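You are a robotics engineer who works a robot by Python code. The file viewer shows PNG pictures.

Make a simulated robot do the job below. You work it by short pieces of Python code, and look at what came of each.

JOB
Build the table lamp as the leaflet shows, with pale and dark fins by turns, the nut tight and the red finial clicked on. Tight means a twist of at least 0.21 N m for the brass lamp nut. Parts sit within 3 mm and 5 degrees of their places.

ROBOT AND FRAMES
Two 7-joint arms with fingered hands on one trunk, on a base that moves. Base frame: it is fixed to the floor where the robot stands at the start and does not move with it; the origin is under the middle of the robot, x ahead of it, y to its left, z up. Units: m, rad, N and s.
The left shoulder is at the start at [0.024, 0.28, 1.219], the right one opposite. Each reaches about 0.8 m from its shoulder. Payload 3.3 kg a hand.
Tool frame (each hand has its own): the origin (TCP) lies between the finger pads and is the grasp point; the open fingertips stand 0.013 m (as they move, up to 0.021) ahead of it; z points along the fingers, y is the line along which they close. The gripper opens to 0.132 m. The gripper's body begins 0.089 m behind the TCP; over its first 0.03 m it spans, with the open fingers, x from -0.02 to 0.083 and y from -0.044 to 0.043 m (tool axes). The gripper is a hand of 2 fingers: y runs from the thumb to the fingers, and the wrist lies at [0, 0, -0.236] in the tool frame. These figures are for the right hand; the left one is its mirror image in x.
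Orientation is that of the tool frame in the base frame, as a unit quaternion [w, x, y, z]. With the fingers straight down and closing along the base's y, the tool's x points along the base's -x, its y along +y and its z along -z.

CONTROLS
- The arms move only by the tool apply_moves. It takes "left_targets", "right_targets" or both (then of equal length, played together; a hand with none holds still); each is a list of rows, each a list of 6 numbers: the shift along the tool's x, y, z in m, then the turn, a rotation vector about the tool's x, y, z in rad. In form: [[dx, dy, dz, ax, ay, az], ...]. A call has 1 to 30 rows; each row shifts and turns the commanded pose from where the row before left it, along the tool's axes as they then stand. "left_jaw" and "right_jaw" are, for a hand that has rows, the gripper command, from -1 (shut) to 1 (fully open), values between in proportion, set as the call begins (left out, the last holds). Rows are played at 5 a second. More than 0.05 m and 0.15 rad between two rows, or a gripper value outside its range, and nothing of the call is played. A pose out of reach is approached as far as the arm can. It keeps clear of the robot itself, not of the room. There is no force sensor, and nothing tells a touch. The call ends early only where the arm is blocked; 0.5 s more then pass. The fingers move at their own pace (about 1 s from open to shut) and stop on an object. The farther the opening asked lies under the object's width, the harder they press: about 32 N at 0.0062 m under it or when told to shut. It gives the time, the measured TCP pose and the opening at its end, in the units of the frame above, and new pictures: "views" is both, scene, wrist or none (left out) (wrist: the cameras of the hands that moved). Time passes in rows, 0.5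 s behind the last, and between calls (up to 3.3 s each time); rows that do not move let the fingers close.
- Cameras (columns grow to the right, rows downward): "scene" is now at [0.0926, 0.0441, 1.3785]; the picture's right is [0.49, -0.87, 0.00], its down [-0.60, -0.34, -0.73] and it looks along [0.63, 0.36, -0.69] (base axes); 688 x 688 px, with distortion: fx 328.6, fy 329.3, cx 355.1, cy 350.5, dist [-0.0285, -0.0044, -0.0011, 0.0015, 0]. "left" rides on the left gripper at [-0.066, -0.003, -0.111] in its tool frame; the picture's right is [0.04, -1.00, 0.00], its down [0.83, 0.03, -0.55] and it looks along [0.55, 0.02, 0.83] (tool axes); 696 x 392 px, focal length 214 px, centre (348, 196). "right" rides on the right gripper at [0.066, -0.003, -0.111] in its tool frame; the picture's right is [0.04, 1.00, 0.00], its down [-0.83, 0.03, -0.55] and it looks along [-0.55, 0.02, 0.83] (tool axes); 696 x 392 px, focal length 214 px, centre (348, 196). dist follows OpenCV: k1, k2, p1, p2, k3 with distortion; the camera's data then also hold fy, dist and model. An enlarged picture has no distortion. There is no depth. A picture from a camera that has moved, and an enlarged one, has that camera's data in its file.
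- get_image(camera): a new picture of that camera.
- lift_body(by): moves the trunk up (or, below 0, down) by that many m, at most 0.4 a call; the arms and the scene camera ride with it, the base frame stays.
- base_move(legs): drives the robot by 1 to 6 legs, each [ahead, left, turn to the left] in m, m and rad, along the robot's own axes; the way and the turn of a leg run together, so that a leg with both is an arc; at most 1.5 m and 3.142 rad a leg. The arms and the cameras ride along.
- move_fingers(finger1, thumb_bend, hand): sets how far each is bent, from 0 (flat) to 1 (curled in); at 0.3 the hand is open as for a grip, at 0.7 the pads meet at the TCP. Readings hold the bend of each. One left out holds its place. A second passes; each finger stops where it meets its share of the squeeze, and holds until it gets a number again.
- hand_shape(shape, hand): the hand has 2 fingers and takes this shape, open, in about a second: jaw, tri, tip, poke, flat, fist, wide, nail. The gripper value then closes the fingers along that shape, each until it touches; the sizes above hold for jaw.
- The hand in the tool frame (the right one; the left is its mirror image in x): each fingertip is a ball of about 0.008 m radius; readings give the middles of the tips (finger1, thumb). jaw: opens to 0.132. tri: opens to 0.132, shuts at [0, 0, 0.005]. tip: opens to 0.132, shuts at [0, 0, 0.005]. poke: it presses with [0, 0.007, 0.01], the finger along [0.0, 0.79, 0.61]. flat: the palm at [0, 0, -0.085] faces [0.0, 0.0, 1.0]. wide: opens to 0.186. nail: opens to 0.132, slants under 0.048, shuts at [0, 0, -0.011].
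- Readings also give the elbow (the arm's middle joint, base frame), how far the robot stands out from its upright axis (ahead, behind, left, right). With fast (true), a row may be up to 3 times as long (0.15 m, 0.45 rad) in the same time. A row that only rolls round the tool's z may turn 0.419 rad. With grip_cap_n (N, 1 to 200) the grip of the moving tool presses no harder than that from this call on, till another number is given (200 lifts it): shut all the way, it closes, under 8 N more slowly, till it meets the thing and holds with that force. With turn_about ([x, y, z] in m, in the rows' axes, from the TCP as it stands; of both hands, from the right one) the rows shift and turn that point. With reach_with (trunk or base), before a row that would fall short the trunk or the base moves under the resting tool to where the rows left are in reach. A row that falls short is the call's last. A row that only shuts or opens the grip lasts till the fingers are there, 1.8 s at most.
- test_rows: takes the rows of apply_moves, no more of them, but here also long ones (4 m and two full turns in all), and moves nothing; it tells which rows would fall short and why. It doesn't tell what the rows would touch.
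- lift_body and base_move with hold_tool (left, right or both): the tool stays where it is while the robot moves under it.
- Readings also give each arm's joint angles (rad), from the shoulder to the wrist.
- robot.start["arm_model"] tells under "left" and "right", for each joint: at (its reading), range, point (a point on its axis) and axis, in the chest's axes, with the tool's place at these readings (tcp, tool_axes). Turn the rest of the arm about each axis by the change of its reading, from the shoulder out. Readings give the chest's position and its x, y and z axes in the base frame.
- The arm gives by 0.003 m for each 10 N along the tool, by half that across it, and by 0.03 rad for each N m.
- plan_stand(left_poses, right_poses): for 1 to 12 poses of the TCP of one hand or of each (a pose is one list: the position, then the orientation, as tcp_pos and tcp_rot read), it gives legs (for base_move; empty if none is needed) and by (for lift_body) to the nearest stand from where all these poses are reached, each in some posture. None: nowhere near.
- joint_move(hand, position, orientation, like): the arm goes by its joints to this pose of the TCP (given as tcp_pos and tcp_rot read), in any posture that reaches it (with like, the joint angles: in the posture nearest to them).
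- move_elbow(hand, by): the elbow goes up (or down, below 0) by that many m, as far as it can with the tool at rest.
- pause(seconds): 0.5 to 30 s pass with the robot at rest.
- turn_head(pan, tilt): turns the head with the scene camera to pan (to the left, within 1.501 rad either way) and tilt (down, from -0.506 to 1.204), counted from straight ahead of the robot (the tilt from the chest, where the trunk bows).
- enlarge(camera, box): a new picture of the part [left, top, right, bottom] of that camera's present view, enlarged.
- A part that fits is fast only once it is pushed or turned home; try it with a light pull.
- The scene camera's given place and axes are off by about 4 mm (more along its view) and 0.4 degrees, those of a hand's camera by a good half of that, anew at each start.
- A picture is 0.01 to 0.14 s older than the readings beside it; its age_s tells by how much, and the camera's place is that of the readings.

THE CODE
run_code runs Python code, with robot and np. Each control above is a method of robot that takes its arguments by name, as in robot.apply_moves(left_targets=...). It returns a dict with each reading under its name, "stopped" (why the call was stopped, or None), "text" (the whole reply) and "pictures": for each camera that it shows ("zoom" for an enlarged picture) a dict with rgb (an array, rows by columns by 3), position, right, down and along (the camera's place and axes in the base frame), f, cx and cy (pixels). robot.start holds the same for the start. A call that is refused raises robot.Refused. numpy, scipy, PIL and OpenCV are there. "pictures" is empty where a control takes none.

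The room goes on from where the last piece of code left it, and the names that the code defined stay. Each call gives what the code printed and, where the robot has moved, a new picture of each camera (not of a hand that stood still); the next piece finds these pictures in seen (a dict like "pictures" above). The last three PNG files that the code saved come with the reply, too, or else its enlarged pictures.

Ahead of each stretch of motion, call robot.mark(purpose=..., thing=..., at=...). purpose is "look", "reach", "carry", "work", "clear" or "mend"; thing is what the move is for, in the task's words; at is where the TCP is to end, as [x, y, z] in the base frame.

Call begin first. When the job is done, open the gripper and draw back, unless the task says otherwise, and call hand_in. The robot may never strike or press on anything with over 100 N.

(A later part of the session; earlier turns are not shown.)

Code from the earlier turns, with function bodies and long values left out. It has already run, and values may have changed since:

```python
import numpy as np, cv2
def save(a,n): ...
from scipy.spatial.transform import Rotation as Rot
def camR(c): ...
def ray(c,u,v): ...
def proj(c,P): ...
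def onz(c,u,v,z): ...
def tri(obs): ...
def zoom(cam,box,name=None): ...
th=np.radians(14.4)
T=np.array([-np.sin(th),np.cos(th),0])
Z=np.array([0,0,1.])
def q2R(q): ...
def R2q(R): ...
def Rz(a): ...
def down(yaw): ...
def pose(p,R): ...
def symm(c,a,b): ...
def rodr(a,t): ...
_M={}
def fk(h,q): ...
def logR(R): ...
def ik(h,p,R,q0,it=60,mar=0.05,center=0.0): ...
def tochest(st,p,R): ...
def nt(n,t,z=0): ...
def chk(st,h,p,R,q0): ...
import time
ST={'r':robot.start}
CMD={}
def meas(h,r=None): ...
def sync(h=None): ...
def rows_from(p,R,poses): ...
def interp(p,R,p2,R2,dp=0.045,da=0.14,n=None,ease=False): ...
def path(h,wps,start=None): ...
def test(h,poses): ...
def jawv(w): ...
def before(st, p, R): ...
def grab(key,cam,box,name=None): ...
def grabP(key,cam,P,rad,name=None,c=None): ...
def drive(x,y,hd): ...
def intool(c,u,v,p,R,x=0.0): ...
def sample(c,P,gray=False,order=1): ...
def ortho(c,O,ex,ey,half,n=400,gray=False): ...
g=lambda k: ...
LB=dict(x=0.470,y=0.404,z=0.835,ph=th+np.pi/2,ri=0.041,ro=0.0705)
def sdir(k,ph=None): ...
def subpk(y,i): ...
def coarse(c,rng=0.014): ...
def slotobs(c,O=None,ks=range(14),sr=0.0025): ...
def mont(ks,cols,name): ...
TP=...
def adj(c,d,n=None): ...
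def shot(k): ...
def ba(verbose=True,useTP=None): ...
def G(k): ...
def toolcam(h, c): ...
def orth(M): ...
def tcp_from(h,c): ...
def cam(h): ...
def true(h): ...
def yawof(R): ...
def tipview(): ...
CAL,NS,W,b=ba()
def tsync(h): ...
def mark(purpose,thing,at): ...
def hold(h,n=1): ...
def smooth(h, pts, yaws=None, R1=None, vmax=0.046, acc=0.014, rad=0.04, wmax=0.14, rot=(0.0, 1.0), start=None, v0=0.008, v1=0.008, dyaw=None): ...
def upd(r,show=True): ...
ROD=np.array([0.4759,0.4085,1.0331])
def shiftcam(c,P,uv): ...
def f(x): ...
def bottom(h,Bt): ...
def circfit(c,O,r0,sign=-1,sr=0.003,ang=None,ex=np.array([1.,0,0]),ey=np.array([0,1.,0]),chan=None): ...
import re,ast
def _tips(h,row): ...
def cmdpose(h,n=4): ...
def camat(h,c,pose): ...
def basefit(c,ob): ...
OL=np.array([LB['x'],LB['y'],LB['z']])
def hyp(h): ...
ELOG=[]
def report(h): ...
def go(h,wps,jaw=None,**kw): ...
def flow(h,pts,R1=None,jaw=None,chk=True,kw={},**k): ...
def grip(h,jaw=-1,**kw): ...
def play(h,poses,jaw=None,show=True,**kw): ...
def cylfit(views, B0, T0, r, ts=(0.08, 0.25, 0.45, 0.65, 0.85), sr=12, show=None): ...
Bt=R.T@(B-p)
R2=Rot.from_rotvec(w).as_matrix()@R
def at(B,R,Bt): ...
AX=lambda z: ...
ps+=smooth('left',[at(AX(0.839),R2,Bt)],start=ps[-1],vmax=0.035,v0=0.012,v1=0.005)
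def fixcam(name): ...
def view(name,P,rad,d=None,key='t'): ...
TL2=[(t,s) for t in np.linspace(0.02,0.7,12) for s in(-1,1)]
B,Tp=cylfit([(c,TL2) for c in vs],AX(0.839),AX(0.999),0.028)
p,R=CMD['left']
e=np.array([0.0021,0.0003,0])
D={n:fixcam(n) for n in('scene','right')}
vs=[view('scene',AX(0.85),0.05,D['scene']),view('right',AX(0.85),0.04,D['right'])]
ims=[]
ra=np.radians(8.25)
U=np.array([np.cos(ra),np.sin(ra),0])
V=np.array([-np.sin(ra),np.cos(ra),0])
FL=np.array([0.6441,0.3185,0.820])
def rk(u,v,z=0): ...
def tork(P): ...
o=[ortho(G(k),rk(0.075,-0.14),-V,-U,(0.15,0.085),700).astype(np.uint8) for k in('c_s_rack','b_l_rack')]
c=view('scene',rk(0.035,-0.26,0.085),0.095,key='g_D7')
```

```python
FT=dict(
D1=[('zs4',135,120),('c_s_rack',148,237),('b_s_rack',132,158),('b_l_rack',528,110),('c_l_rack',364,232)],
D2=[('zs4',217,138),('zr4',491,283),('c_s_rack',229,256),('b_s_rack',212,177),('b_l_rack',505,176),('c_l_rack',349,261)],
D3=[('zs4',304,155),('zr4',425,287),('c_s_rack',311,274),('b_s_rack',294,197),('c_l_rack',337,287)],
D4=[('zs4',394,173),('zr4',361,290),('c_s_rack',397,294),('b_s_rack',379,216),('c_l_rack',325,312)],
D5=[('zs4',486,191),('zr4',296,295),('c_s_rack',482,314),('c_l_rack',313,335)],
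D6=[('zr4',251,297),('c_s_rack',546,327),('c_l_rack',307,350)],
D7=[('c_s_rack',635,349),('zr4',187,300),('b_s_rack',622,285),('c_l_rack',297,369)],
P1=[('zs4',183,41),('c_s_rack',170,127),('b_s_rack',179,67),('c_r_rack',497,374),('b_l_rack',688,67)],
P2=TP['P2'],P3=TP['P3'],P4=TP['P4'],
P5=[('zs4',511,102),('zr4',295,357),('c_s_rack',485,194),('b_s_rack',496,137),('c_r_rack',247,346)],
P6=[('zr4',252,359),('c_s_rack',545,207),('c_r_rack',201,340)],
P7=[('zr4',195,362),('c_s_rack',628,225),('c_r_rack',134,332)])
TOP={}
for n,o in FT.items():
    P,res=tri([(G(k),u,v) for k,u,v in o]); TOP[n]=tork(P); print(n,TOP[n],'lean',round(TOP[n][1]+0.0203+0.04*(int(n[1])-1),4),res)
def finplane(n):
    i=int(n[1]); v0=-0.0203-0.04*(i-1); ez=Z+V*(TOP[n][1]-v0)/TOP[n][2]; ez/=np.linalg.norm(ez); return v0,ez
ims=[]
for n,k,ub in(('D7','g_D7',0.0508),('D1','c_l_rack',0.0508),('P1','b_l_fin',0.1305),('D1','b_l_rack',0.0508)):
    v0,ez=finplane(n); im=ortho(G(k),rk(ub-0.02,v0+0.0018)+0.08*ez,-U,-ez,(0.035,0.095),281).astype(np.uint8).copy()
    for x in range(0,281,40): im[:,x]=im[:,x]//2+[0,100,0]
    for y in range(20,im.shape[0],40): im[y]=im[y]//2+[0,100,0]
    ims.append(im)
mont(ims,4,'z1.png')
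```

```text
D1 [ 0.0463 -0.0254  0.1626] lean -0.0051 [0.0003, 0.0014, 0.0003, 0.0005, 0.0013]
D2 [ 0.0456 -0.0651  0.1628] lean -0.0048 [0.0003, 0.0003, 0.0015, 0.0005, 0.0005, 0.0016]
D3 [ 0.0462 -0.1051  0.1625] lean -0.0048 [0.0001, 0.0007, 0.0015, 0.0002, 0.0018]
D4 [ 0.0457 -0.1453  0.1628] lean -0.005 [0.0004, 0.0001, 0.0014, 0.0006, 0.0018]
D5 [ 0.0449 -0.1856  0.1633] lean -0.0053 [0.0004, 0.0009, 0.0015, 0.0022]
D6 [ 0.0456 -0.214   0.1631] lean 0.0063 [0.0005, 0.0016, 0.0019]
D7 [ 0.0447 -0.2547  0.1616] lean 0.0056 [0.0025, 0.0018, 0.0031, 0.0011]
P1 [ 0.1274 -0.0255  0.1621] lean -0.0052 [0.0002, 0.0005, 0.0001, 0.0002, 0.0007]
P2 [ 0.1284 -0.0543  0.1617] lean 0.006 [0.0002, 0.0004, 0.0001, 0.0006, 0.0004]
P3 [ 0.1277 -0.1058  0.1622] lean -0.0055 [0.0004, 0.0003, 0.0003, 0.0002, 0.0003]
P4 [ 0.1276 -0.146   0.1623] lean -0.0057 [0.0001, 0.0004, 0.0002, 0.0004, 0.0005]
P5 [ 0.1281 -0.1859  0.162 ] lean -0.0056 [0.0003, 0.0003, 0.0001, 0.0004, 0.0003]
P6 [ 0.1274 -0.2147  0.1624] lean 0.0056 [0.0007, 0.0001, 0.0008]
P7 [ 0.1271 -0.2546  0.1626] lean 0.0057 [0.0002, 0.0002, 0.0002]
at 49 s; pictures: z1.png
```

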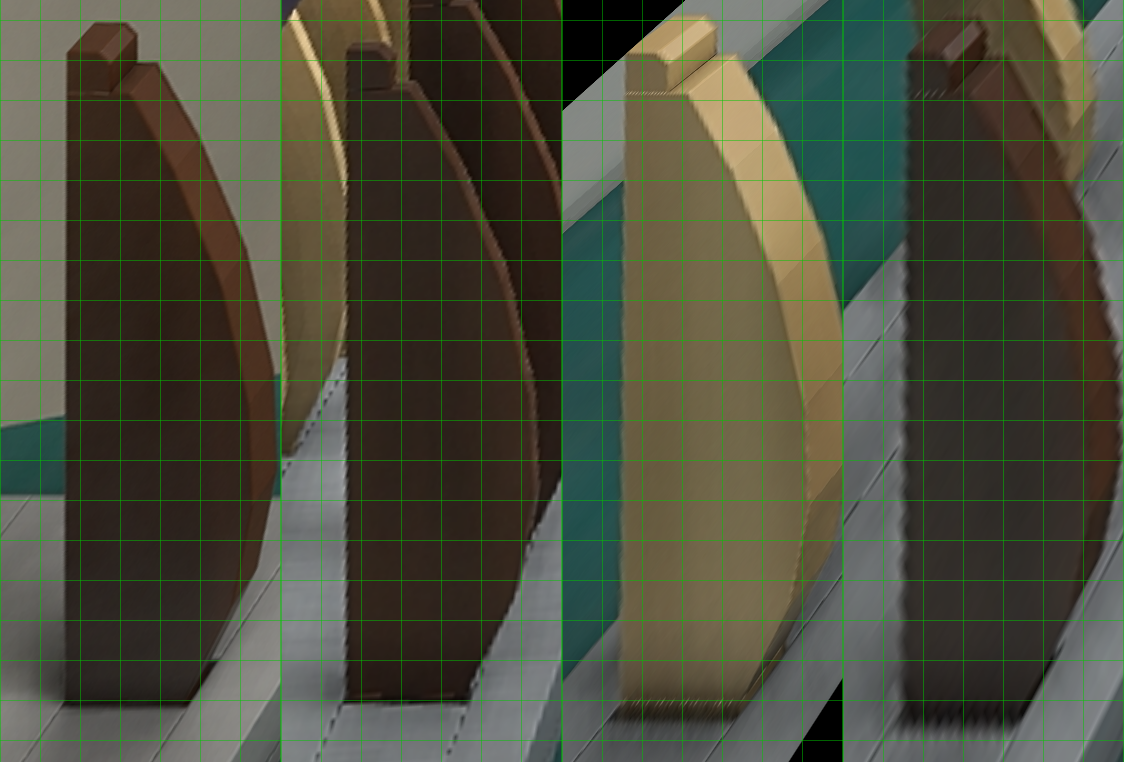

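```python
PROF=np.array([(0,-12),(29.5,-12),(29.5,0),(31,0),(35,7),(43.5,28),(46.5,50),(46,75),(38,105),(15.5,152),(10.5,152),(10.5,157),(7,162),(0,162)],float)/1000
def polydist(pts,poly):
    d=np.full(len(pts),1e9); ins=np.zeros(len(pts),bool)
    for a,b in zip(poly,np.roll(poly,-1,0)):
        t=np.clip((pts-a)@(b-a)/((b-a)@(b-a)),0,1); d=np.minimum(d,np.linalg.norm(pts-a-t[:,None]*(b-a),axis=1))
        ins^=((a[1]>pts[:,1])!=(b[1]>pts[:,1]))&(pts[:,0]<(b[0]-a[0])*(pts[:,1]-a[1])/(b[1]-a[1]+1e-12)+a[0])
    return np.where(ins,0,d),np.where(ins,d,-d)
def clearance(s,zf,tilt,yt=0.0095):
    ch=np.array([(yt,0,.008),(yt+0.0148,0.0175,.009),(0.043+(yt-0.0095)*.5,0.05,.0095)]); pts=np.vstack([np.linspace(ch[0],ch[1],12),np.linspace(ch[1],ch[2],12)])
    r=0.042+s+pts[:,1]*np.sin(tilt); z=zf+pts[:,1]*np.cos(tilt); y=pts[:,0]; a=2*np.pi/14
    rp=r*np.cos(a)+y*np.sin(a); dn=np.maximum(np.abs(r*np.sin(a)-y*np.cos(a))-0.0019,0); dp=polydist(np.c_[rp-0.042,z],PROF)[0]
    return (np.hypot(dn,dp)-pts[:,2]).min()
for tilt in(0,15,25):
    print('tilt',tilt)
    for s,zf in[(5.5,156),(7,152),(9,150),(10,146),(12,146),(12,140),(15,140),(17,134),(20,128),(25,118),(32,104)]:
        print('  s',s,'z',zf,'edge',round(polydist(np.array([[s,zf]])/1000,PROF)[1][0]*1000,1),'closed',round(clearance(s/1e3,zf/1e3,np.radians(tilt))*1000,1),'open',round(clearance(s/1e3,zf/1e3,np.radians(tilt),0.013)*1000,1))
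```

```text
tilt 0
  s 5.5 z 156 edge 4.7 closed -3.8 open -5.6
  s 7 z 152 edge 3.5 closed -4.5 open -6.0
  s 9 z 150 edge 2.5 closed -3.7 open -5.1
  s 10 z 146 edge 6.0 closed -4.4 open -5.0
  s 12 z 146 edge 5.7 closed -2.6 open -4.2
  s 12 z 140 edge 8.3 closed -5.7 open -7.2
  s 15 z 140 edge 5.6 closed -3.6 open -4.8
  s 17 z 134 edge 6.4 closed -3.8 open -4.9
  s 20 z 128 edge 6.3 closed -3.0 open -4.1
  s 25 z 118 edge 6.1 closed -1.8 open -2.8
  s 32 z 104 edge 5.8 closed 0.4 open -1.1
tilt 15
  s 5.5 z 156 edge 4.7 closed -2.5 open -4.4
  s 7 z 152 edge 3.5 closed -2.7 open -4.5
  s 9 z 150 edge 2.5 closed -1.8 open -3.3
  s 10 z 146 edge 6.0 closed -1.8 open -4.3
  s 12 z 146 edge 5.7 closed -1.0 open -3.3
  s 12 z 140 edge 8.3 closed -3.3 open -5.0
  s 15 z 140 edge 5.6 closed -0.8 open -2.5
  s 17 z 134 edge 6.4 closed -0.7 open -2.4
  s 20 z 128 edge 6.3 closed 0.3 open -1.4
  s 25 z 118 edge 6.1 closed 1.8 open 0.1
  s 32 z 104 edge 5.8 closed 4.0 open 2.4
tilt 25
  s 5.5 z 156 edge 4.7 closed -1.7 open -3.8
  s 7 z 152 edge 3.5 closed -1.7 open -3.8
  s 9 z 150 edge 2.5 closed -0.6 open -2.2
  s 10 z 146 edge 6.0 closed -1.4 open -3.8
  s 12 z 146 edge 5.7 closed -0.3 open -2.4
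  s 12 z 140 edge 8.3 closed -1.8 open -3.8
  s 15 z 140 edge 5.6 closed 0.6 open -1.3
  s 17 z 134 edge 6.4 closed 0.9 open -1.2
  s 20 z 128 edge 6.3 closed 1.9 open -0.1
  s 25 z 118 edge 6.1 closed 3.6 open 1.6
  s 32 z 104 edge 5.8 closed 6.0 open 4.0
at 49 s; pictures: none, as the robot has not moved
```

```python
def Ry(a): return Rot.from_rotvec([0,a,0]).as_matrix()
def finR(az,tilt):  # az: direction of the belly; fingers lean in, wrist leans out
    return down(az+np.pi)@Ry(-tilt)
print(finR(0,0.3))
def gpose(I,az,s,zf,tilt):  # I: point of the inner edge at z_f=0
    R=finR(az,tilt); e=np.array([np.cos(az),np.sin(az),0]); return np.array(I)+s*e+zf*Z-R@np.array([0,-0.0005,0.0045]),R
def slotaz(k): return LB['ph']+k*2*np.pi/14
def slotI(k): return OL+0.0422*sdir(k)[0]
def rackI(n): return rk(0.0497 if n[0]=='D' else 0.1305,-0.0203-0.04*(int(n[1])-1))
AZR=ra+np.pi
def emul(st):
    x,y,hd=ST['r']['robot x, y, heading']; dz=0.12
    C=Rz(hd-st[2]); return lambda p,R:(C@(np.array(p)-[st[0],st[1],0])+[x,y,dz-st[3]],C@R)
def seq(n,k,s,zf,tilt,lo=-50,up=0.195):
    p0,R0=gpose(rackI(n),AZR,s,zf,tilt); az=slotaz(k); d=(az-AZR-np.radians(lo))%(2*np.pi)+np.radians(lo); p1,R1=gpose(slotI(k),az,s,zf,tilt)
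    ps=[(p0+0.06*Z,R0),(p0,R0),(p0+up*Z,R0)]
    for f in np.linspace(0,1,9)[1:]: ps.append((p0+(p1-p0)*f+up*Z,Rz(d*f)@R0))
    return ps+[(p1,R1)],d
def tryseq(st,ps):
    E=emul(st); t=robot.test_rows(right_targets=rows_from(*CMD['right'],[E(*x) for x in ps]))['text']
    return 'ok' if 'every row is in reach' in t else t.split('right fingertips')[0].strip()
b=nt(0.19,0.22); st=(b[0],b[1],th+np.radians(22),0.14)
t0=time.time()
for k in range(14):
    ps,d=seq('D4',k,0.030,0.108,np.radians(15)); print(k,round(np.degrees(d)),tryseq(st,ps)[:330])
print(time.time()-t0)
```

```text
[[ 0.9553 -0.     -0.2955]
 [-0.     -1.      0.    ]
 [-0.2955  0.     -0.9553]]
0 276 right hand would fall short: row 10, 11, 12 (row 10: the arm would meet the robot's body; short by 0.022 m and 0.279 rad; no clear posture reaches the last pose from here; it does with the base 0.0 m ahead and 0.1 to the left; it does with the tool turned by [0.262, -0.017, 0.0] rad about the base axes; with reach_with the robot
1 302 right hand would fall short: row 10, 11, 12 (row 10: the arm would meet the robot's body; short by 0.026 m and 0.349 rad; no clear posture reaches the last pose from here; it does with the base 0.0 m ahead and 0.1 to the left and the trunk moved by -0.3; it does with the tool turned by [0.489, 0.209, 0.0] rad about the base axes
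2 -33 right hand would fall short: row 11, 12 (row 11: the arm would meet the other arm; short by 0.042 m and 0.07 rad; the last pose is in reach with the trunk moved by -0.45 m; with reach_with the robot looks for a place from which the rows are in reach)
3 -7 right hand would fall short: row 11, 12 (row 11: the arm would meet the other arm; short by 0.005 m and 0.0 rad; another posture of the arm reaches the last pose; with reach_with the robot looks for a place from which the rows are in reach)
4 19 ok
5 45 ok
6 70 ok
7 96 ok
8 122 ok
9 147 ok
10 173 ok
11 199 right hand would fall short: row 12 (row 12: joint 3 at its end (1 is at the shoulder); short by 0.049 m and 0.0 rad; another posture of the arm reaches the last pose; with reach_with the robot looks for a place from which the rows are in reach)
12 225 right hand would fall short: row 11, 12 (row 11: joint 3 at its end (1 is at the shoulder); short by 0.025 m and 0.314 rad; the last pose is in reach with the trunk moved by -0.35 m; with reach_with the robot looks for a place from which the rows are in reach)
13 250 right hand would fall short: row 10, 11, 12 (row 10: the arm would meet the robot's body; short by 0.006 m and 0.07 rad; no clear posture reaches the last pose from here; it does with the base 0.0 m ahead and 0.1 to the left; it does with the tool turned by [0.227, -0.122, 0.0] rad about the base axes; with reach_with the robot 
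11.281425476074219
at 49 s; pictures: scene
```

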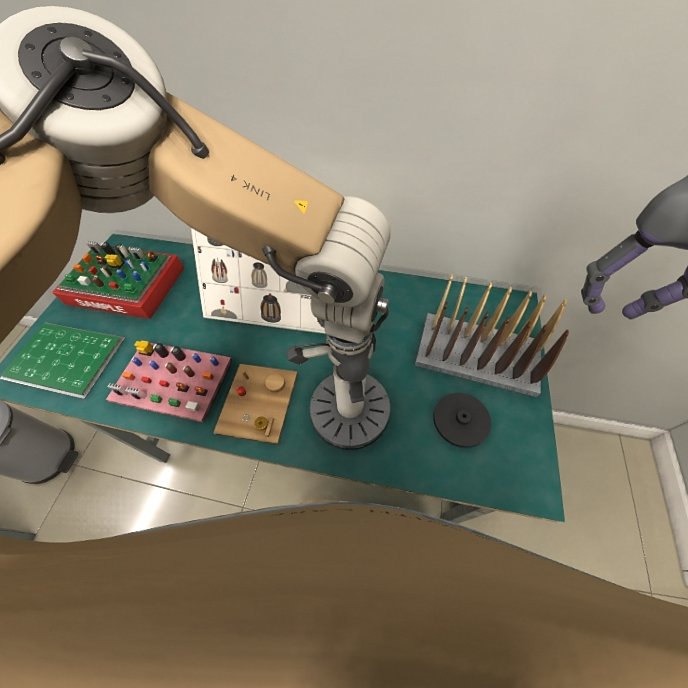

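```python
p,R=CMD['left']; pk=nt(0.57,0.47,1.10)
mark('clear','white tube',pk)
grip('left',jaw=jawv(0.10))
flow('left',[p-0.105*R[:,2],pk],R1=down(th+np.radians(87)),rot=(0.3,1),rad=0.03)
D={n:fixcam(n) for n in('scene','left')}
for n in('scene','left'):
    c=view(n,AX(0.986),0.04,D[n]); print(n,circfit(c,AX(0.986),0.028,0,0.004),AX(0)); save(c['rgb'],f'z_{n}.png')
```

```text
t 50.8 l [0.464  0.4    0.9643] w 0.1045 q [ 1.79 -0.17 -2.15  1.65 -0.96  0.1   0.56]
 cmd [0.4645 0.4003 0.966 ] yaw 129.2 cam-cmd [ 0.1 -0.3  2.3 -0.5  1.4 -2.8] read-cmd [-0.5 -0.3 -1.7] tips [[57.9, 5.3], [-62.3, 4.5]]
t 53.1 l [0.4375 0.5955 1.1004] w 0.103 q [ 2.17  0.46 -2.21  1.89 -1.08  0.4  -0.35]
 cmd [0.4352 0.597  1.1   ] yaw 101.4 cam-cmd [ 0.4 -0.   1.9 -2.1  1.1 -1. ] read-cmd [ 2.3 -1.5  0.4] tips [[57.9, 5.3], [-58.5, 4.0]]
scene base offset [-0.0002 -0.0003 -0.0008] 0.94 22
left base offset [-0.001   0.0006  0.004 ] 0.64 15
scene (array([0.477 , 0.4085, 0.986 ]), np.float64(0.027993048792089824), 76) [0.4759 0.4085 0.    ]
left (array([0.4768, 0.407 , 0.986 ]), np.float64(0.028008558629970107), 74) [0.4759 0.4085 0.    ]
at 53 s; pictures: scene, left, z_scene.png, z_left.png
```

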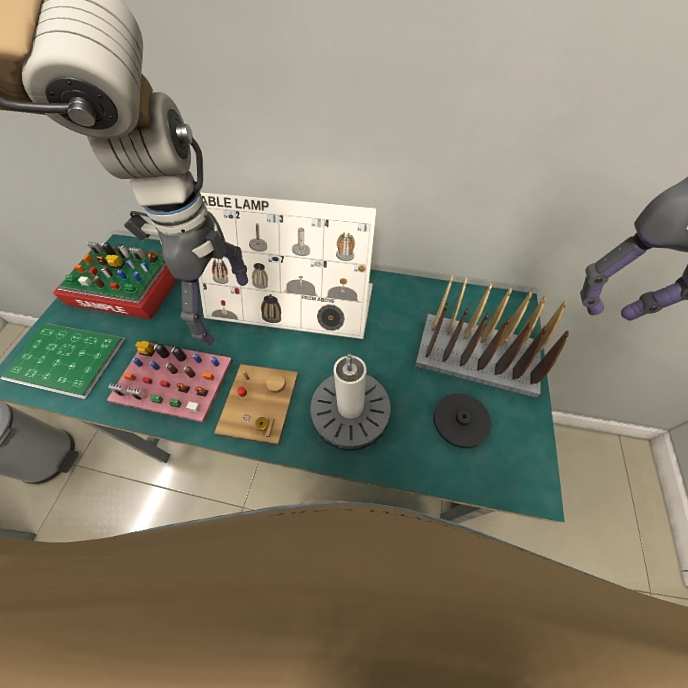

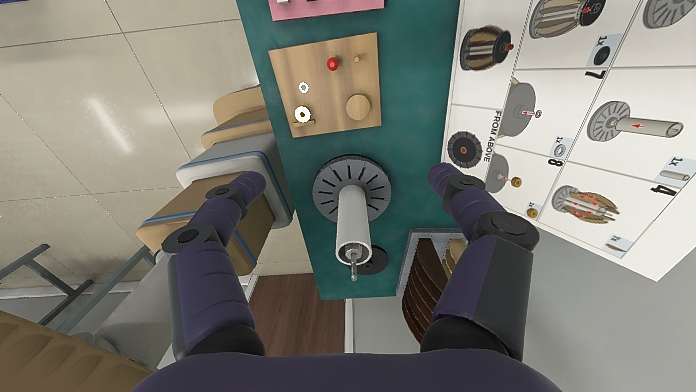

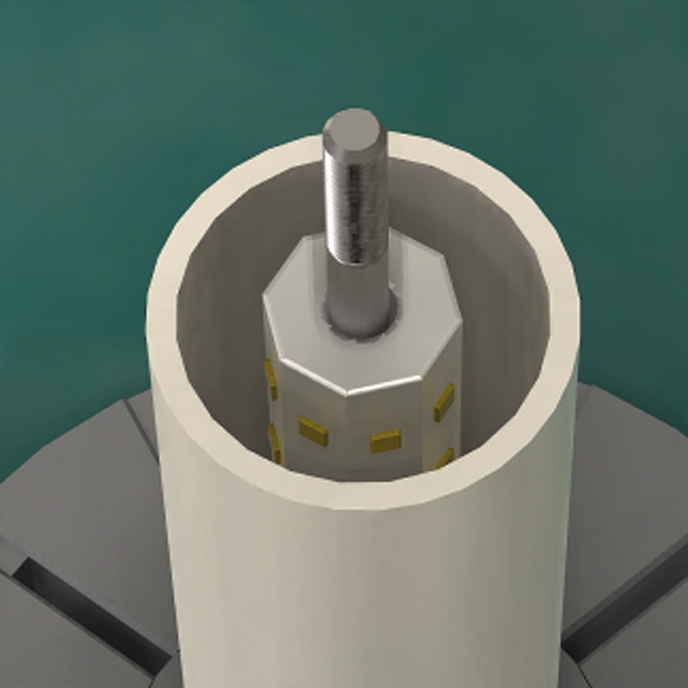

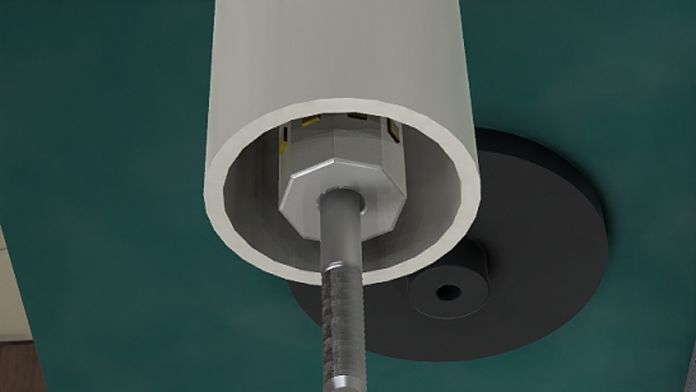

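```python
c=view('left',AX(0.83)+0.02*T,0.025,D['left']); im=c['rgb'].copy()
for an in np.linspace(0,6.283,60): u,v=proj(c,AX(LB['z'])+0.028*np.array([np.cos(an),np.sin(an),0]))[0]; cv2.circle(im,(int(round(u)),int(round(v))),1,(255,0,255),-1)
save(im,'z1.png')
def short(t):
    if t=='ok': return 'ok'
    m=re.search(r'\(row (\d+): (.*?); short by ([\d.]+) m and ([\d.]+)',t); return f"r{m.group(1)} {m.group(2)[:40].replace('the arm would meet ','').replace(' (1 is at the shoulder','').replace(' at its end','')} {m.group(3)} {m.group(4)}" if m else t[:80]
def scan(n_,t_,phi,dz,tilt,s=0.030,zf=0.108,ks=(11,12,13,0,1,2,3),lo=-75,racks=('P1','P7')):
    b=nt(n_,t_); st=(b[0],b[1],th+np.radians(phi),dz); out=[]
    for k in ks:
        ps,d=seq('D4',k,s,zf,np.radians(tilt),lo); out.append(f'{k}({np.degrees(d):.0f}):'+short(tryseq(st,ps)))
    for n in racks:
        ps,d=seq(n,5,s,zf,np.radians(tilt),lo); out.append(f'{n}:'+short(tryseq(st,ps)))
    print((n_,t_,phi,dz,tilt),' | '.join(out))
scan(0.19,0.32,25,0.12,15); scan(0.19,0.32,25,0.12,0); scan(0.17,0.36,35,0.12,15); scan(0.20,0.36,30,0.16,10); scan(0.2,0.3,30,0.16,0)
```

```text
(0.19, 0.32, 25, 0.12, 15) 11(199):ok | 12(225):ok | 13(250):ok | 0(276):ok | 1(-58):r10 joint 5, 7 (1 is at the shoul 0.046 0.122 | 2(-33):r11 joint 5, 7 (1 is at the shoul 0.046 0.07 | 3(-7):r8 joint 3, 4 (1 is at the shoul 0.034 0.017 | P1:r9 joint 3, 4 (1 is at the shoul 0.007 0.017 | P7:r4 joint 3, 5 (1 is at the shoul 0.038 0.07
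(0.19, 0.32, 25, 0.12, 0) 11(199):ok | 12(225):ok | 13(250):ok | 0(276):ok | 1(-58):r10 joint 5, 7 (1 is at the shoul 0.013 0.035 | 2(-33):ok | 3(-7):ok | P1:ok | P7:r3 joint 3, 5 (1 is at the shoul 0.013 0.0
(0.17, 0.36, 35, 0.12, 15) 11(199):r1 joint 3, 5 (1 is at the shoul 0.153 0.262 | 12(225):r1 joint 3, 5 (1 is at the shoul 0.153 0.262 | 13(250):r1 joint 3, 5 (1 is at the shoul 0.153 0.262 | 0(276):r1 joint 3, 5 (1 is at the shoul 0.153 0.262 | 1(-58):r1 joint 3, 5 (1 is at the shoul 0.153 0.262 | 2(-33):r1 joint 3, 5 (1 is at the shoul 0.153 0.262 | 3(-7):r1 joint 3, 5 (1 is at the shoul 0.153 0.262 | P1:r8 joint 4, 5 (1 is at the shoul 0.022 0.052 | P7:r1 joint 3, 5 (1 is at the shoul 0.307 0.384
(0.2, 0.36, 30, 0.16, 10) 11(199):r12 joint 1, 2 (1 is at the shoul 0.121 0.0 | 12(225):r11 joint 1, 2 (1 is at the shoul 0.016 0.175 | 13(250):r11 joint 1, 2 (1 is at the shoul 0.041 0.471 | 0(276):r10 joint 1, 2 (1 is at the shoul 0.013 0.157 | 1(-58):r9 joint 2, 7 (1 is at the shoul 0.024 0.07 | 2(-33):r7 joint 2, 4 (1 is at the shoul 0.024 0.035 | 3(-7):r7 joint 2, 4 (1 is at the shoul 0.041 0.017 | P1:r8 joint 4 0.01 0.017 | P7:r3 joint 5 0.042 0.0
(0.2, 0.3, 30, 0.16, 0) 11(199):ok | 12(225):ok | 13(250):ok | 0(276):ok | 1(-58):r10 joint 5, 7 (1 is at the shoul 0.046 0.122 | 2(-33):r11 joint 5, 7 (1 is at the shoul 0.035 0.052 | 3(-7):ok | P1:r11 joint 3, 4 (1 is at the shoul 0.017 0.035 | P7:r3 joint 3, 5 (1 is at the shoul 0.013 0.0
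at 53 s; pictures: scene, z1.png
```

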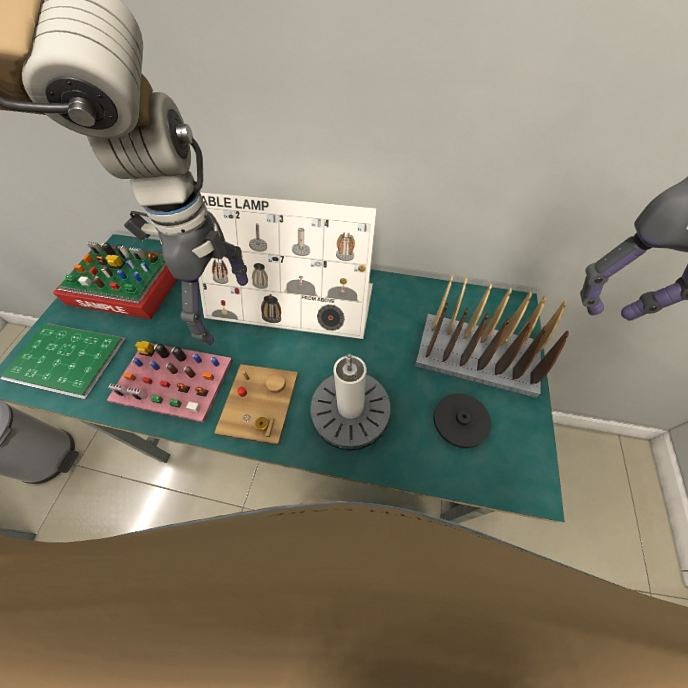

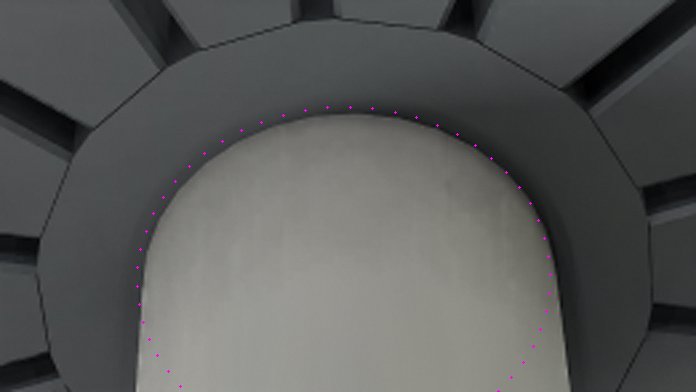

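```python
def finpath(n,k,s,zf,tilt,lo=-75,up=0.195):
    p0,R0=gpose(rackI(n),AZR,s,zf,tilt); az=slotaz(k); d=(az-AZR-np.radians(lo))%(2*np.pi)+np.radians(lo); p1,R1=gpose(slotI(k),az,s,zf,tilt)
    i=int(n[1]); pu=p0+up*Z+V*0.04*max(0,i-3)
    ps=[(p0+0.07*Z,R0),(p0,R0),(p0+0.04*Z,R0),(pu,R0)]
    for f in np.linspace(0,1,9)[1:]: ps.append((pu+(p1+up*Z-pu)*f,Rz(d*f)@R0))
    return ps+[(p1+0.1*Z,R1),(p1,R1)],d
rgR=_M['right'][5]
def margin(st,ps,q=np.array([2.0,0.6,-2.2,1.4,-1.1,0.5,0.9])):
    m=9; w=None
    for j,(p,R) in enumerate(ps):
        pc,Rc=tochest(st,p,R); q,e=ik('right',pc,Rc,q,it=25,mar=0.0,center=0.15)
        mm=np.minimum(q-rgR[:,0],rgR[:,1]-q); mm[1]=min(mm[1],q[1]+0.2); mm[3]=min(mm[3],(q[3]-0.45)*0.5); v=mm.min()-e*10
        if v<m: m,w=v,(j,int(mm.argmin())+1)
    return m,w
def score(cfg,pairs,s,zf):
    n_,t_,phi,dz,tilt=cfg; b=nt(n_,t_); st=(b[0],b[1],th+np.radians(phi),dz); res=[]
    for n,k in pairs:
        m,w=margin(st,finpath(n,k,s,zf,np.radians(tilt))[0]); res.append((m,n,k,w))
    return min(res)
t0=time.time(); R_=[]
for n_ in(0.19,0.23):
  for t_ in(0.22,0.27,0.32):
    for phi in(12,20,28):
      for dz in(0.12,0.2):
        cfg=(n_,t_,phi,dz,15); R_.append((score(cfg,[('D1',0),('D7',2),('D3',12),('D4',4)],0.030,0.108),cfg))
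R_.sort(reverse=True)
for x in R_[:8]: print(x)
print(time.time()-t0)
```

```text
((np.float64(-0.11387776058513314), 'D1', 0, (13, 2)), (0.19, 0.32, 20, 0.12, 15))
((np.float64(-0.16843849196981092), 'D7', 2, (12, 5)), (0.19, 0.27, 28, 0.12, 15))
((np.float64(-0.17413226259571873), 'D1', 0, (13, 2)), (0.19, 0.27, 28, 0.2, 15))
((np.float64(-0.183721060784136), 'D1', 0, (13, 2)), (0.19, 0.32, 20, 0.2, 15))
((np.float64(-0.25185293289540844), 'D1', 0, (13, 2)), (0.23, 0.32, 12, 0.12, 15))
((np.float64(-0.2621885922662086), 'D1', 0, (13, 2)), (0.23, 0.27, 20, 0.12, 15))
((np.float64(-0.3036927919394815), 'D7', 2, (12, 2)), (0.23, 0.22, 28, 0.12, 15))
((np.float64(-0.32841156141215144), 'D1', 0, (13, 2)), (0.19, 0.27, 20, 0.12, 15))
36.25019669532776
at 53 s; pictures: none, as the robot has not moved
```

```python
for tilt in(0,8,15):
    print(tilt,[(s,zf,round(clearance(s/1e3,zf/1e3,np.radians(tilt))*1000,1),round(clearance(s/1e3,zf/1e3,np.radians(tilt),0.013)*1000,1)) for s,zf in[(34,96),(36,88),(38,86),(39,82)]])
t0=time.time(); R_=[]
for n_ in(0.20,0.235):
  for t_ in(0.24,0.28,0.32):
    for phi in(15,21,27):
      for dz in(0.06,0.12):
        cfg=(n_,t_,phi,dz,0); R_.append((score(cfg,[('P1',13),('P7',3),('D1',0),('D7',2),('D3',12),('D4',4)],0.037,0.087),cfg))
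R_.sort(reverse=True)
for x in R_[:8]: print(x)
print(time.time()-t0)
```

```text
0 [(34, 96, np.float64(-0.1), np.float64(-1.7)), (36, 88, np.float64(-0.6), np.float64(-2.1)), (38, 86, np.float64(0.6), np.float64(-0.9)), (39, 82, np.float64(0.3), np.float64(-0.8))]
8 [(34, 96, np.float64(2.2), np.float64(0.3)), (36, 88, np.float64(2.0), np.float64(0.1)), (38, 86, np.float64(3.2), np.float64(1.5)), (39, 82, np.float64(3.3), np.float64(1.8))]
15 [(34, 96, np.float64(3.8), np.float64(2.0)), (36, 88, np.float64(3.8), np.float64(1.8)), (38, 86, np.float64(5.1), np.float64(3.2)), (39, 82, np.float64(5.4), np.float64(3.5))]
((np.float64(0.04235855243788036), 'D7', 2, (11, 7)), (0.2, 0.28, 21, 0.12, 0))
((np.float64(0.008776505540124482), 'D7', 2, (0, 5)), (0.2, 0.28, 21, 0.06, 0))
((np.float64(-0.0015064781856551756), 'D7', 2, (11, 7)), (0.2, 0.24, 27, 0.12, 0))
((np.float64(-0.0015869029128098172), 'D7', 2, (12, 7)), (0.2, 0.32, 21, 0.06, 0))
((np.float64(-0.0019527843858712004), 'D7', 2, (11, 7)), (0.2, 0.32, 21, 0.12, 0))
((np.float64(-0.004366635278499084), 'D7', 2, (12, 7)), (0.235, 0.32, 15, 0.06, 0))
((np.float64(-0.004728586355723856), 'D7', 2, (0, 5)), (0.2, 0.24, 27, 0.06, 0))
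((np.float64(-0.005048342922247878), 'D7', 2, (11, 7)), (0.235, 0.32, 15, 0.12, 0))
50.16127109527588
at 53 s; pictures: none, as the robot has not moved
```

```python
def scan(cfg,pairs,s=0.037,zf=0.087):
    n_,t_,phi,dz=cfg; b=nt(n_,t_); st=(b[0],b[1],th+np.radians(phi),dz); out=[]
    for n,k,tilt,lo in pairs:
        ps,d=finpath(n,k,s,zf,np.radians(tilt),lo); out.append(f'{n}>{k}/{tilt}({np.degrees(d):.0f}):'+short(tryseq(st,ps)))
    print(cfg,' | '.join(out))
prs=[('P1',13,0,-75),('P2',1,0,-75),('P2',1,0,0),('P7',3,0,-75),('P6',11,0,-75),('D1',0,8,-75),('D2',12,8,-75),('D7',2,8,-75),('D3',2,8,-75),('D7',4,8,-75),('D5',10,8,-75),('D6',6,12,-75),('D6',8,12,-75)]
scan((0.2,0.28,21,0.12),prs); scan((0.2,0.30,21,0.12),prs);  scan((0.21,0.30,18,0.12),prs)
```

```text
(0.2, 0.28, 21, 0.12) P1>13/0(250):ok | P2>1/0(-58):r12 joint 5, 7 (1 is at the shoul 0.034 0.087 | P2>1/0(302):ok | P7>3/0(-7):ok | P6>11/0(199):ok | D1>0/8(276):r12 the robot's body 0.006 0.105 | D2>12/8(225):ok | D7>2/8(-33):ok | D3>2/8(-33):ok | D7>4/8(19):ok | D5>10/8(173):ok | D6>6/12(70):ok | D6>8/12(122):ok
(0.2, 0.3, 21, 0.12) P1>13/0(250):ok | P2>1/0(-58):r12 joint 5, 7 (1 is at the shoul 0.038 0.105 | P2>1/0(302):ok | P7>3/0(-7):ok | P6>11/0(199):ok | D1>0/8(276):ok | D2>12/8(225):ok | D7>2/8(-33):ok | D3>2/8(-33):ok | D7>4/8(19):ok | D5>10/8(173):ok | D6>6/12(70):r11 joint 3, 4 (1 is at the shoul 0.011 0.07 | D6>8/12(122):ok
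(0.21, 0.3, 18, 0.12) P1>13/0(250):ok | P2>1/0(-58):r12 joint 5, 7 (1 is at the shoul 0.034 0.087 | P2>1/0(302):ok | P7>3/0(-7):ok | P6>11/0(199):ok | D1>0/8(276):r12 the robot's body 0.006 0.105 | D2>12/8(225):ok | D7>2/8(-33):ok | D3>2/8(-33):ok | D7>4/8(19):ok | D5>10/8(173):ok | D6>6/12(70):r12 joint 3, 4 (1 is at the shoul 0.007 0.052 | D6>8/12(122):ok
at 53 s; pictures: scene
```

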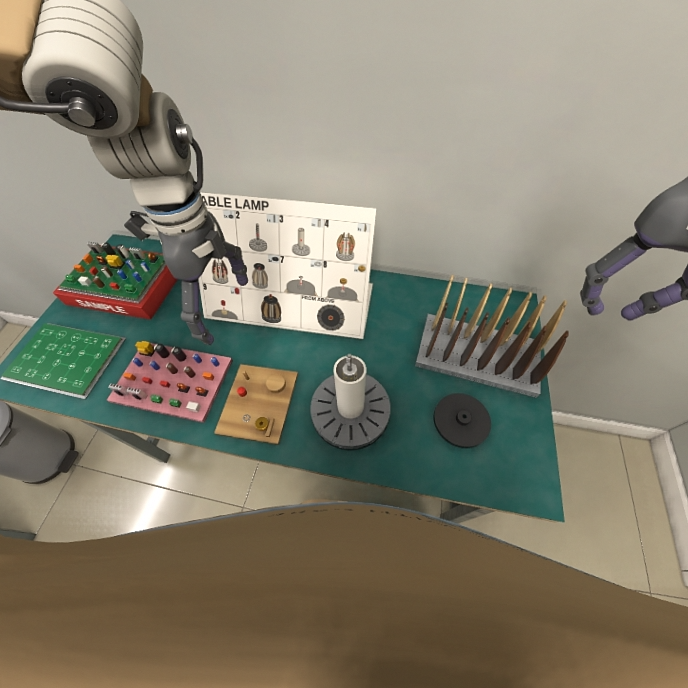

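```python
b=nt(0.2,0.297); ST2=(b[0],b[1],th+np.radians(21),0.12)
mark('reach','pale fin',gpose(rackI('P1'),AZR,0.034,0.097,0)[0])
drive(*ST2[:3]); print(ST['r']['robot x, y, heading'],ST2)
r=upd(robot.turn_head(pan=-0.55,tilt=1.0),False)
CMD['left']=cmdpose('left'); CMD['right']=cmdpose('right'); report('left'); report('right')
D={n:fixcam(n) for n in('scene','left','right')}
c=view('scene',rk(0.09,-0.06,0.1),0.12,key='h_s_rack'); save(c['rgb'],'z1.png')
for n in('P1','P2','P3','D1','D2'): print(n,proj(c,rk(*TOP[n])))
```

```text
t 55.0 l [0.2907 0.7533 1.0996] w 0.103 q [ 2.17  0.45 -2.21  1.89 -1.08  0.4  -0.35] | r [0.5518 0.3309 1.1991] w 0.0215 q [ 2.44  0.58 -2.11  2.   -1.26  0.62  1.4 ]
[0.1169, 0.3415, 0.625] (np.float64(0.11985573573776434), np.float64(0.3374071762881744), np.float64(0.6178465552059926), 0.12)
 cmd [0.2916 0.7538 1.0998] yaw 117.3 cam-cmd [-1.   0.8  0.8 -1.7  0.7  1.6] read-cmd [-0.7 -0.4 -0.3] tips [[57.9, 5.3], [-58.5, 4.0]]
 cmd [0.5509 0.3318 1.1978] yaw 30.9 cam-cmd [ 1.1 -0.6  0.1  0.6  0.6 -1.3] read-cmd [ 1.1 -0.9  1.2] tips [[18.3, 4.4], [-20.0, 4.8]]
scene base offset [-0.0002 -0.0004 -0.001 ] 0.94 22
left base offset [0.0007 0.0002 0.003 ] 0.64 18
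right base offset [-0.0001 -0.001  -0.001 ] 0.67 16
P1 [[248.1895 127.1473]]
P2 [[333.0393 122.3124]]
P3 [[485.9385 115.2913]]
D1 [[283.3142 303.0454]]
D2 [[409.2995 298.0851]]
at 56 s; pictures: scene, right, left, z1.png
```

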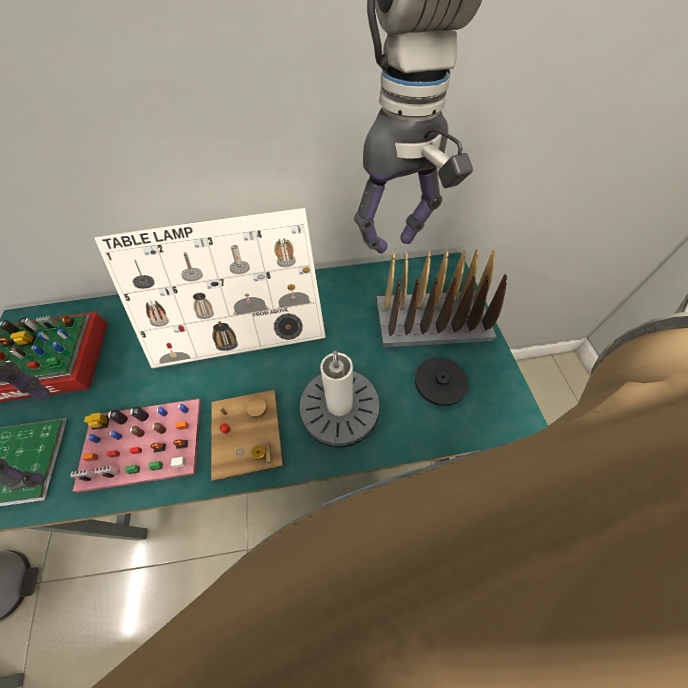

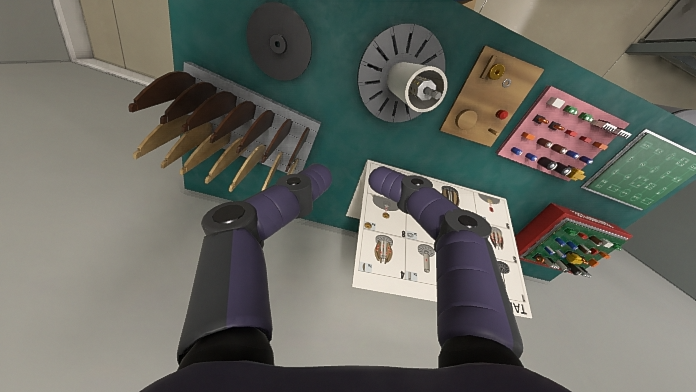

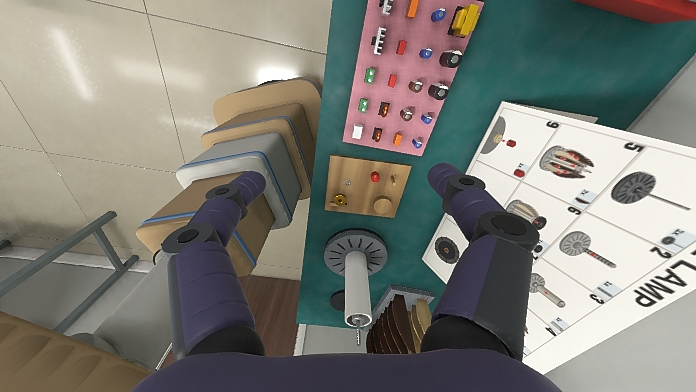

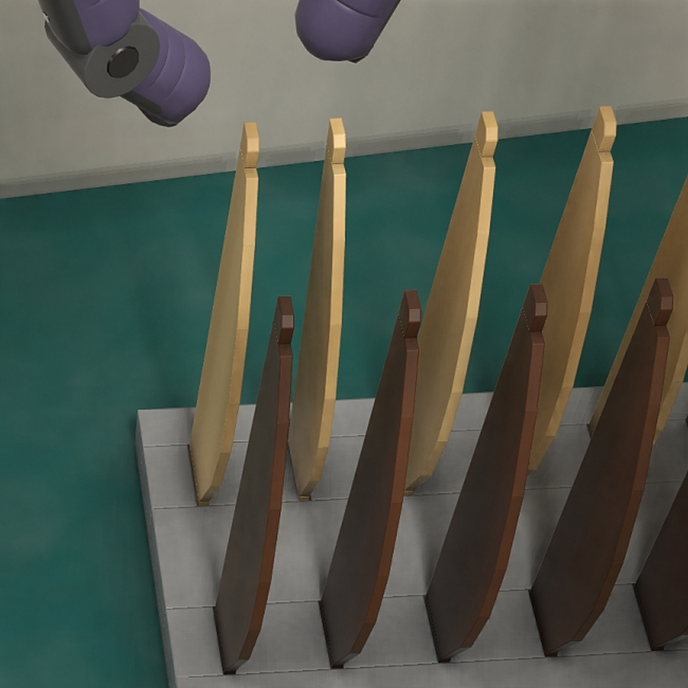

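```python
def chain(w,thumb=True):
    yt=w/2+0.008; f=(yt-0.0095)/0.0095
    ch=np.array([(yt,0,.008),(0.0243+0.0082*f+(-0.002 if thumb else 0.002),0.019,.009),(0.043+0.005*f,0.05,.0095),(0.036,0.09,.0095)])
    return np.vstack([np.linspace(ch[i],ch[i+1],12) for i in range(3)])
def rackclear(s,zf,tilt,w,lean,yoff=0.0):
    pts=chain(w); m=9
    for h in np.arange(0,0.09,0.005):
        ss=s+(pts[:,1]+h)*np.sin(tilt); z=zf+(pts[:,1]+h)*np.cos(tilt); y=pts[:,0]+yoff
        dn=np.maximum(np.abs(0.04-lean*z/0.162-y)-0.002,0); dp=polydist(np.c_[ss,z],PROF)[0]; m=min(m,(np.hypot(dn,dp)-pts[:,2]).min())
    return round(m*1000,1)
for s,zf,tl in[(12,142,0),(22,124,0),(30,108,0),(34,98,0),(38,86,0),(30,108,8),(34,98,8),(38,86,8)]:
    print(s,zf,tl,[(w,[float(rackclear(s/1e3,zf/1e3,np.radians(tl),w/1e3,l)) for l in(0.0057,0,-0.0057)]) for w in(4,12,16)])
```

```text
12 142 0 [(4, [-0.2, 4.1, 8.8]), (12, [-2.3, 1.7, 6.3]), (16, [-3.3, 0.5, 5.1])]
22 124 0 [(4, [-2.0, 0.9, 4.8]), (12, [-3.7, -0.8, 2.7]), (16, [-4.5, -1.6, 1.7])]
30 108 0 [(4, [-1.5, 1.0, 3.8]), (12, [-3.1, -0.5, 2.3]), (16, [-3.9, -1.3, 1.5])]
34 98 0 [(4, [-1.9, 0.5, 3.0]), (12, [-3.5, -1.1, 1.5]), (16, [-4.4, -1.9, 0.7])]
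38 86 0 [(4, [-3.1, -0.9, 1.5]), (12, [-4.7, -2.4, -0.0]), (16, [-5.4, -3.3, -0.8])]
30 108 8 [(4, [1.2, 4.2, 7.3]), (12, [-0.8, 2.2, 5.3]), (16, [-1.8, 1.1, 4.3])]
34 98 8 [(4, [0.9, 3.6, 6.5]), (12, [-1.0, 1.7, 4.6]), (16, [-2.2, 0.6, 3.6])]
38 86 8 [(4, [-0.1, 2.4, 5.1]), (12, [-2.1, 0.5, 3.2]), (16, [-3.0, -0.5, 2.1])]
at 56 s; pictures: none, as the robot has not moved
```

```python
GS,GZ=0.034,0.098
cur=dict(n='P1',k=7,tilt=np.radians(8))
p0,R0=gpose(rackI('P1'),AZR,GS,GZ,cur['tilt']); print(p0)
mark('reach','pale fin',p0)
flow('right',[p0+0.13*Z-0.01*U,p0+0.036*Z],R1=R0,jaw=jawv(0.016),rot=(0,0.7),rad=0.05)
def drawfin(c,I,Rf,im=None,col=(255,0,255),ys=(-0.002,0.002),step=0.004):
    im=c['rgb'].copy() if im is None else im
    for y in ys:
        for a,b in zip(PROF,np.roll(PROF,-1,0)):
            for t in np.linspace(0,1,max(2,int(np.linalg.norm(b-a)/step)),endpoint=False):
                s,z=a+(b-a)*t; u,v=proj(c,I+Rf@np.array([s,y,z]))[0]
                if 0<=u<im.shape[1]-1 and 0<=v<im.shape[0]-1: im[int(round(v)):int(round(v))+2,int(round(u)):int(round(u))+2]=col
    return im
def rackpose(n):
    v0,ez=finplane(n); ex=-U; return rackI(n),np.stack([ex,np.cross(ez,ex),ez],1)
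z=grabP('t','right',rackI('P1')-0.03*U+0.09*Z,0.05); c=camat('right',z,CMD['right'])
im=drawfin(c,*rackpose('P1')); im=drawfin(c,*rackpose('P2'),im=im); save(im,'z1.png')
```

```text
[0.7418 0.3127 0.9225]
t 59.0 r [0.745  0.3123 0.958 ] w 0.0158 q [ 1.69  0.59 -2.22  1.21 -0.98  0.16  1.16]
 cmd [0.7418 0.3127 0.9585] yaw 8.2 cam-cmd [ 2.8  0.1  0.3  1.1  0.9 -2.9] read-cmd [ 3.2 -0.4 -0.5] tips [[15.7, 5.1], [-17.7, 4.6]]
at 59 s; pictures: scene, right, z1.png
```

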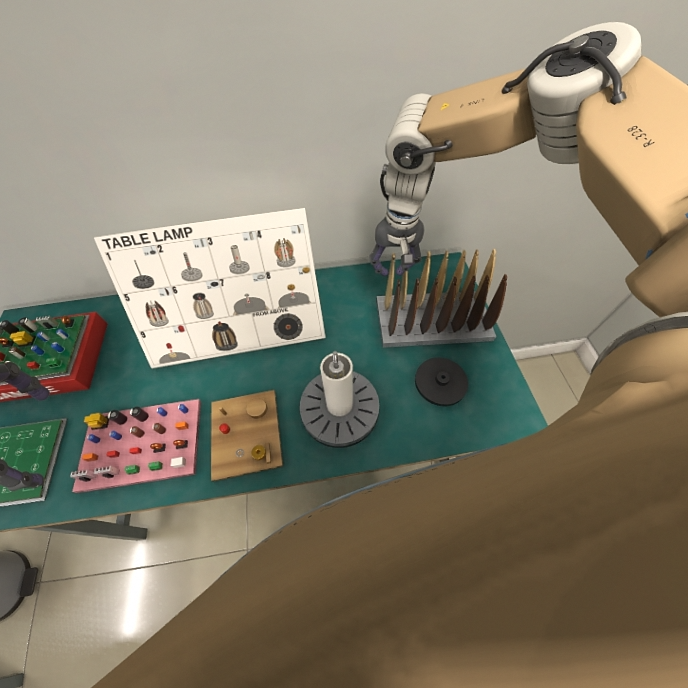

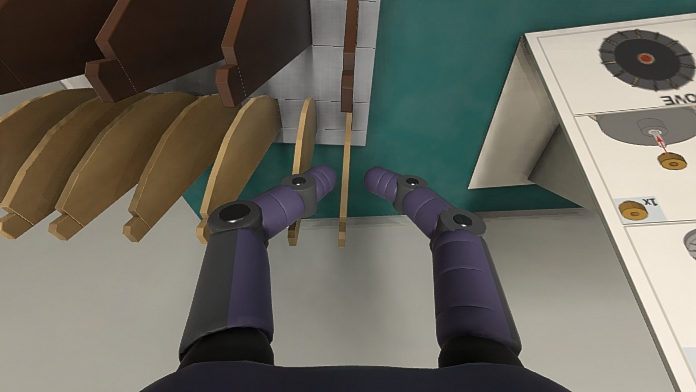

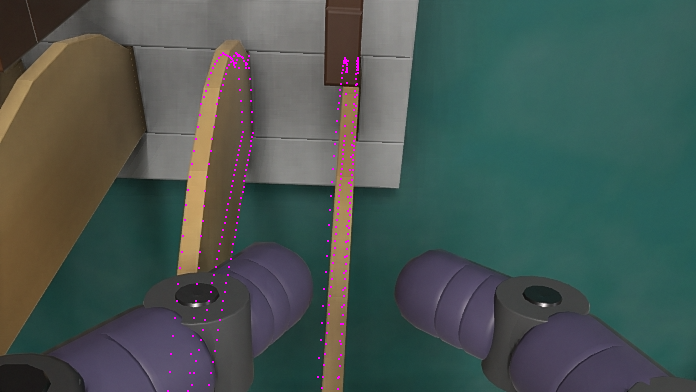

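```python
def perr(h):
    _,e,e2=[x for x in ELOG if x[0]==h][-1]; return 0.7*e[:3]+0.3*e2[:3]
flow('right',[p0-perr('right')],R1=R0,chk=False,vmax=0.015)
print('actual-target',((CMD['right'][0]+perr('right')-p0)*1000).round(1))
grip('right',-1,grip_cap_n=15)
z=grabP('t','right',rackI('P1')-0.03*U+0.09*Z,0.065,'z1.png')
z=grabP('t','scene',rackI('P1')-0.03*U+0.09*Z,0.1,'z2.png')
```

```text
t 59.9 r [0.7418 0.3124 0.9237] w 0.0158 q [ 1.58  0.58 -2.17  1.15 -0.96  0.11  1.13]
 cmd [0.7389 0.3127 0.9224] yaw 8.2 cam-cmd [ 2.   0.3  0.6  1.5  1.7 -3.1] read-cmd [ 2.9 -0.3  1.3] tips [[15.7, 5.1], [-17.7, 4.6]]
actual-target [-0.6  0.1  0.8]
t 61.0 r [0.741  0.3126 0.9234] w 0.0008 q [ 1.58  0.58 -2.17  1.16 -0.96  0.11  1.13]
 cmd [0.7389 0.3127 0.9224] yaw 8.2 cam-cmd [ 2.4 -0.2  0.4  2.4  1.9 -3.1] read-cmd [ 2.1 -0.1  1. ] tips [[7.2, 5.6], [-7.9, 4.0]]
at 61 s; pictures: scene, right, z1.png, z2.png
```

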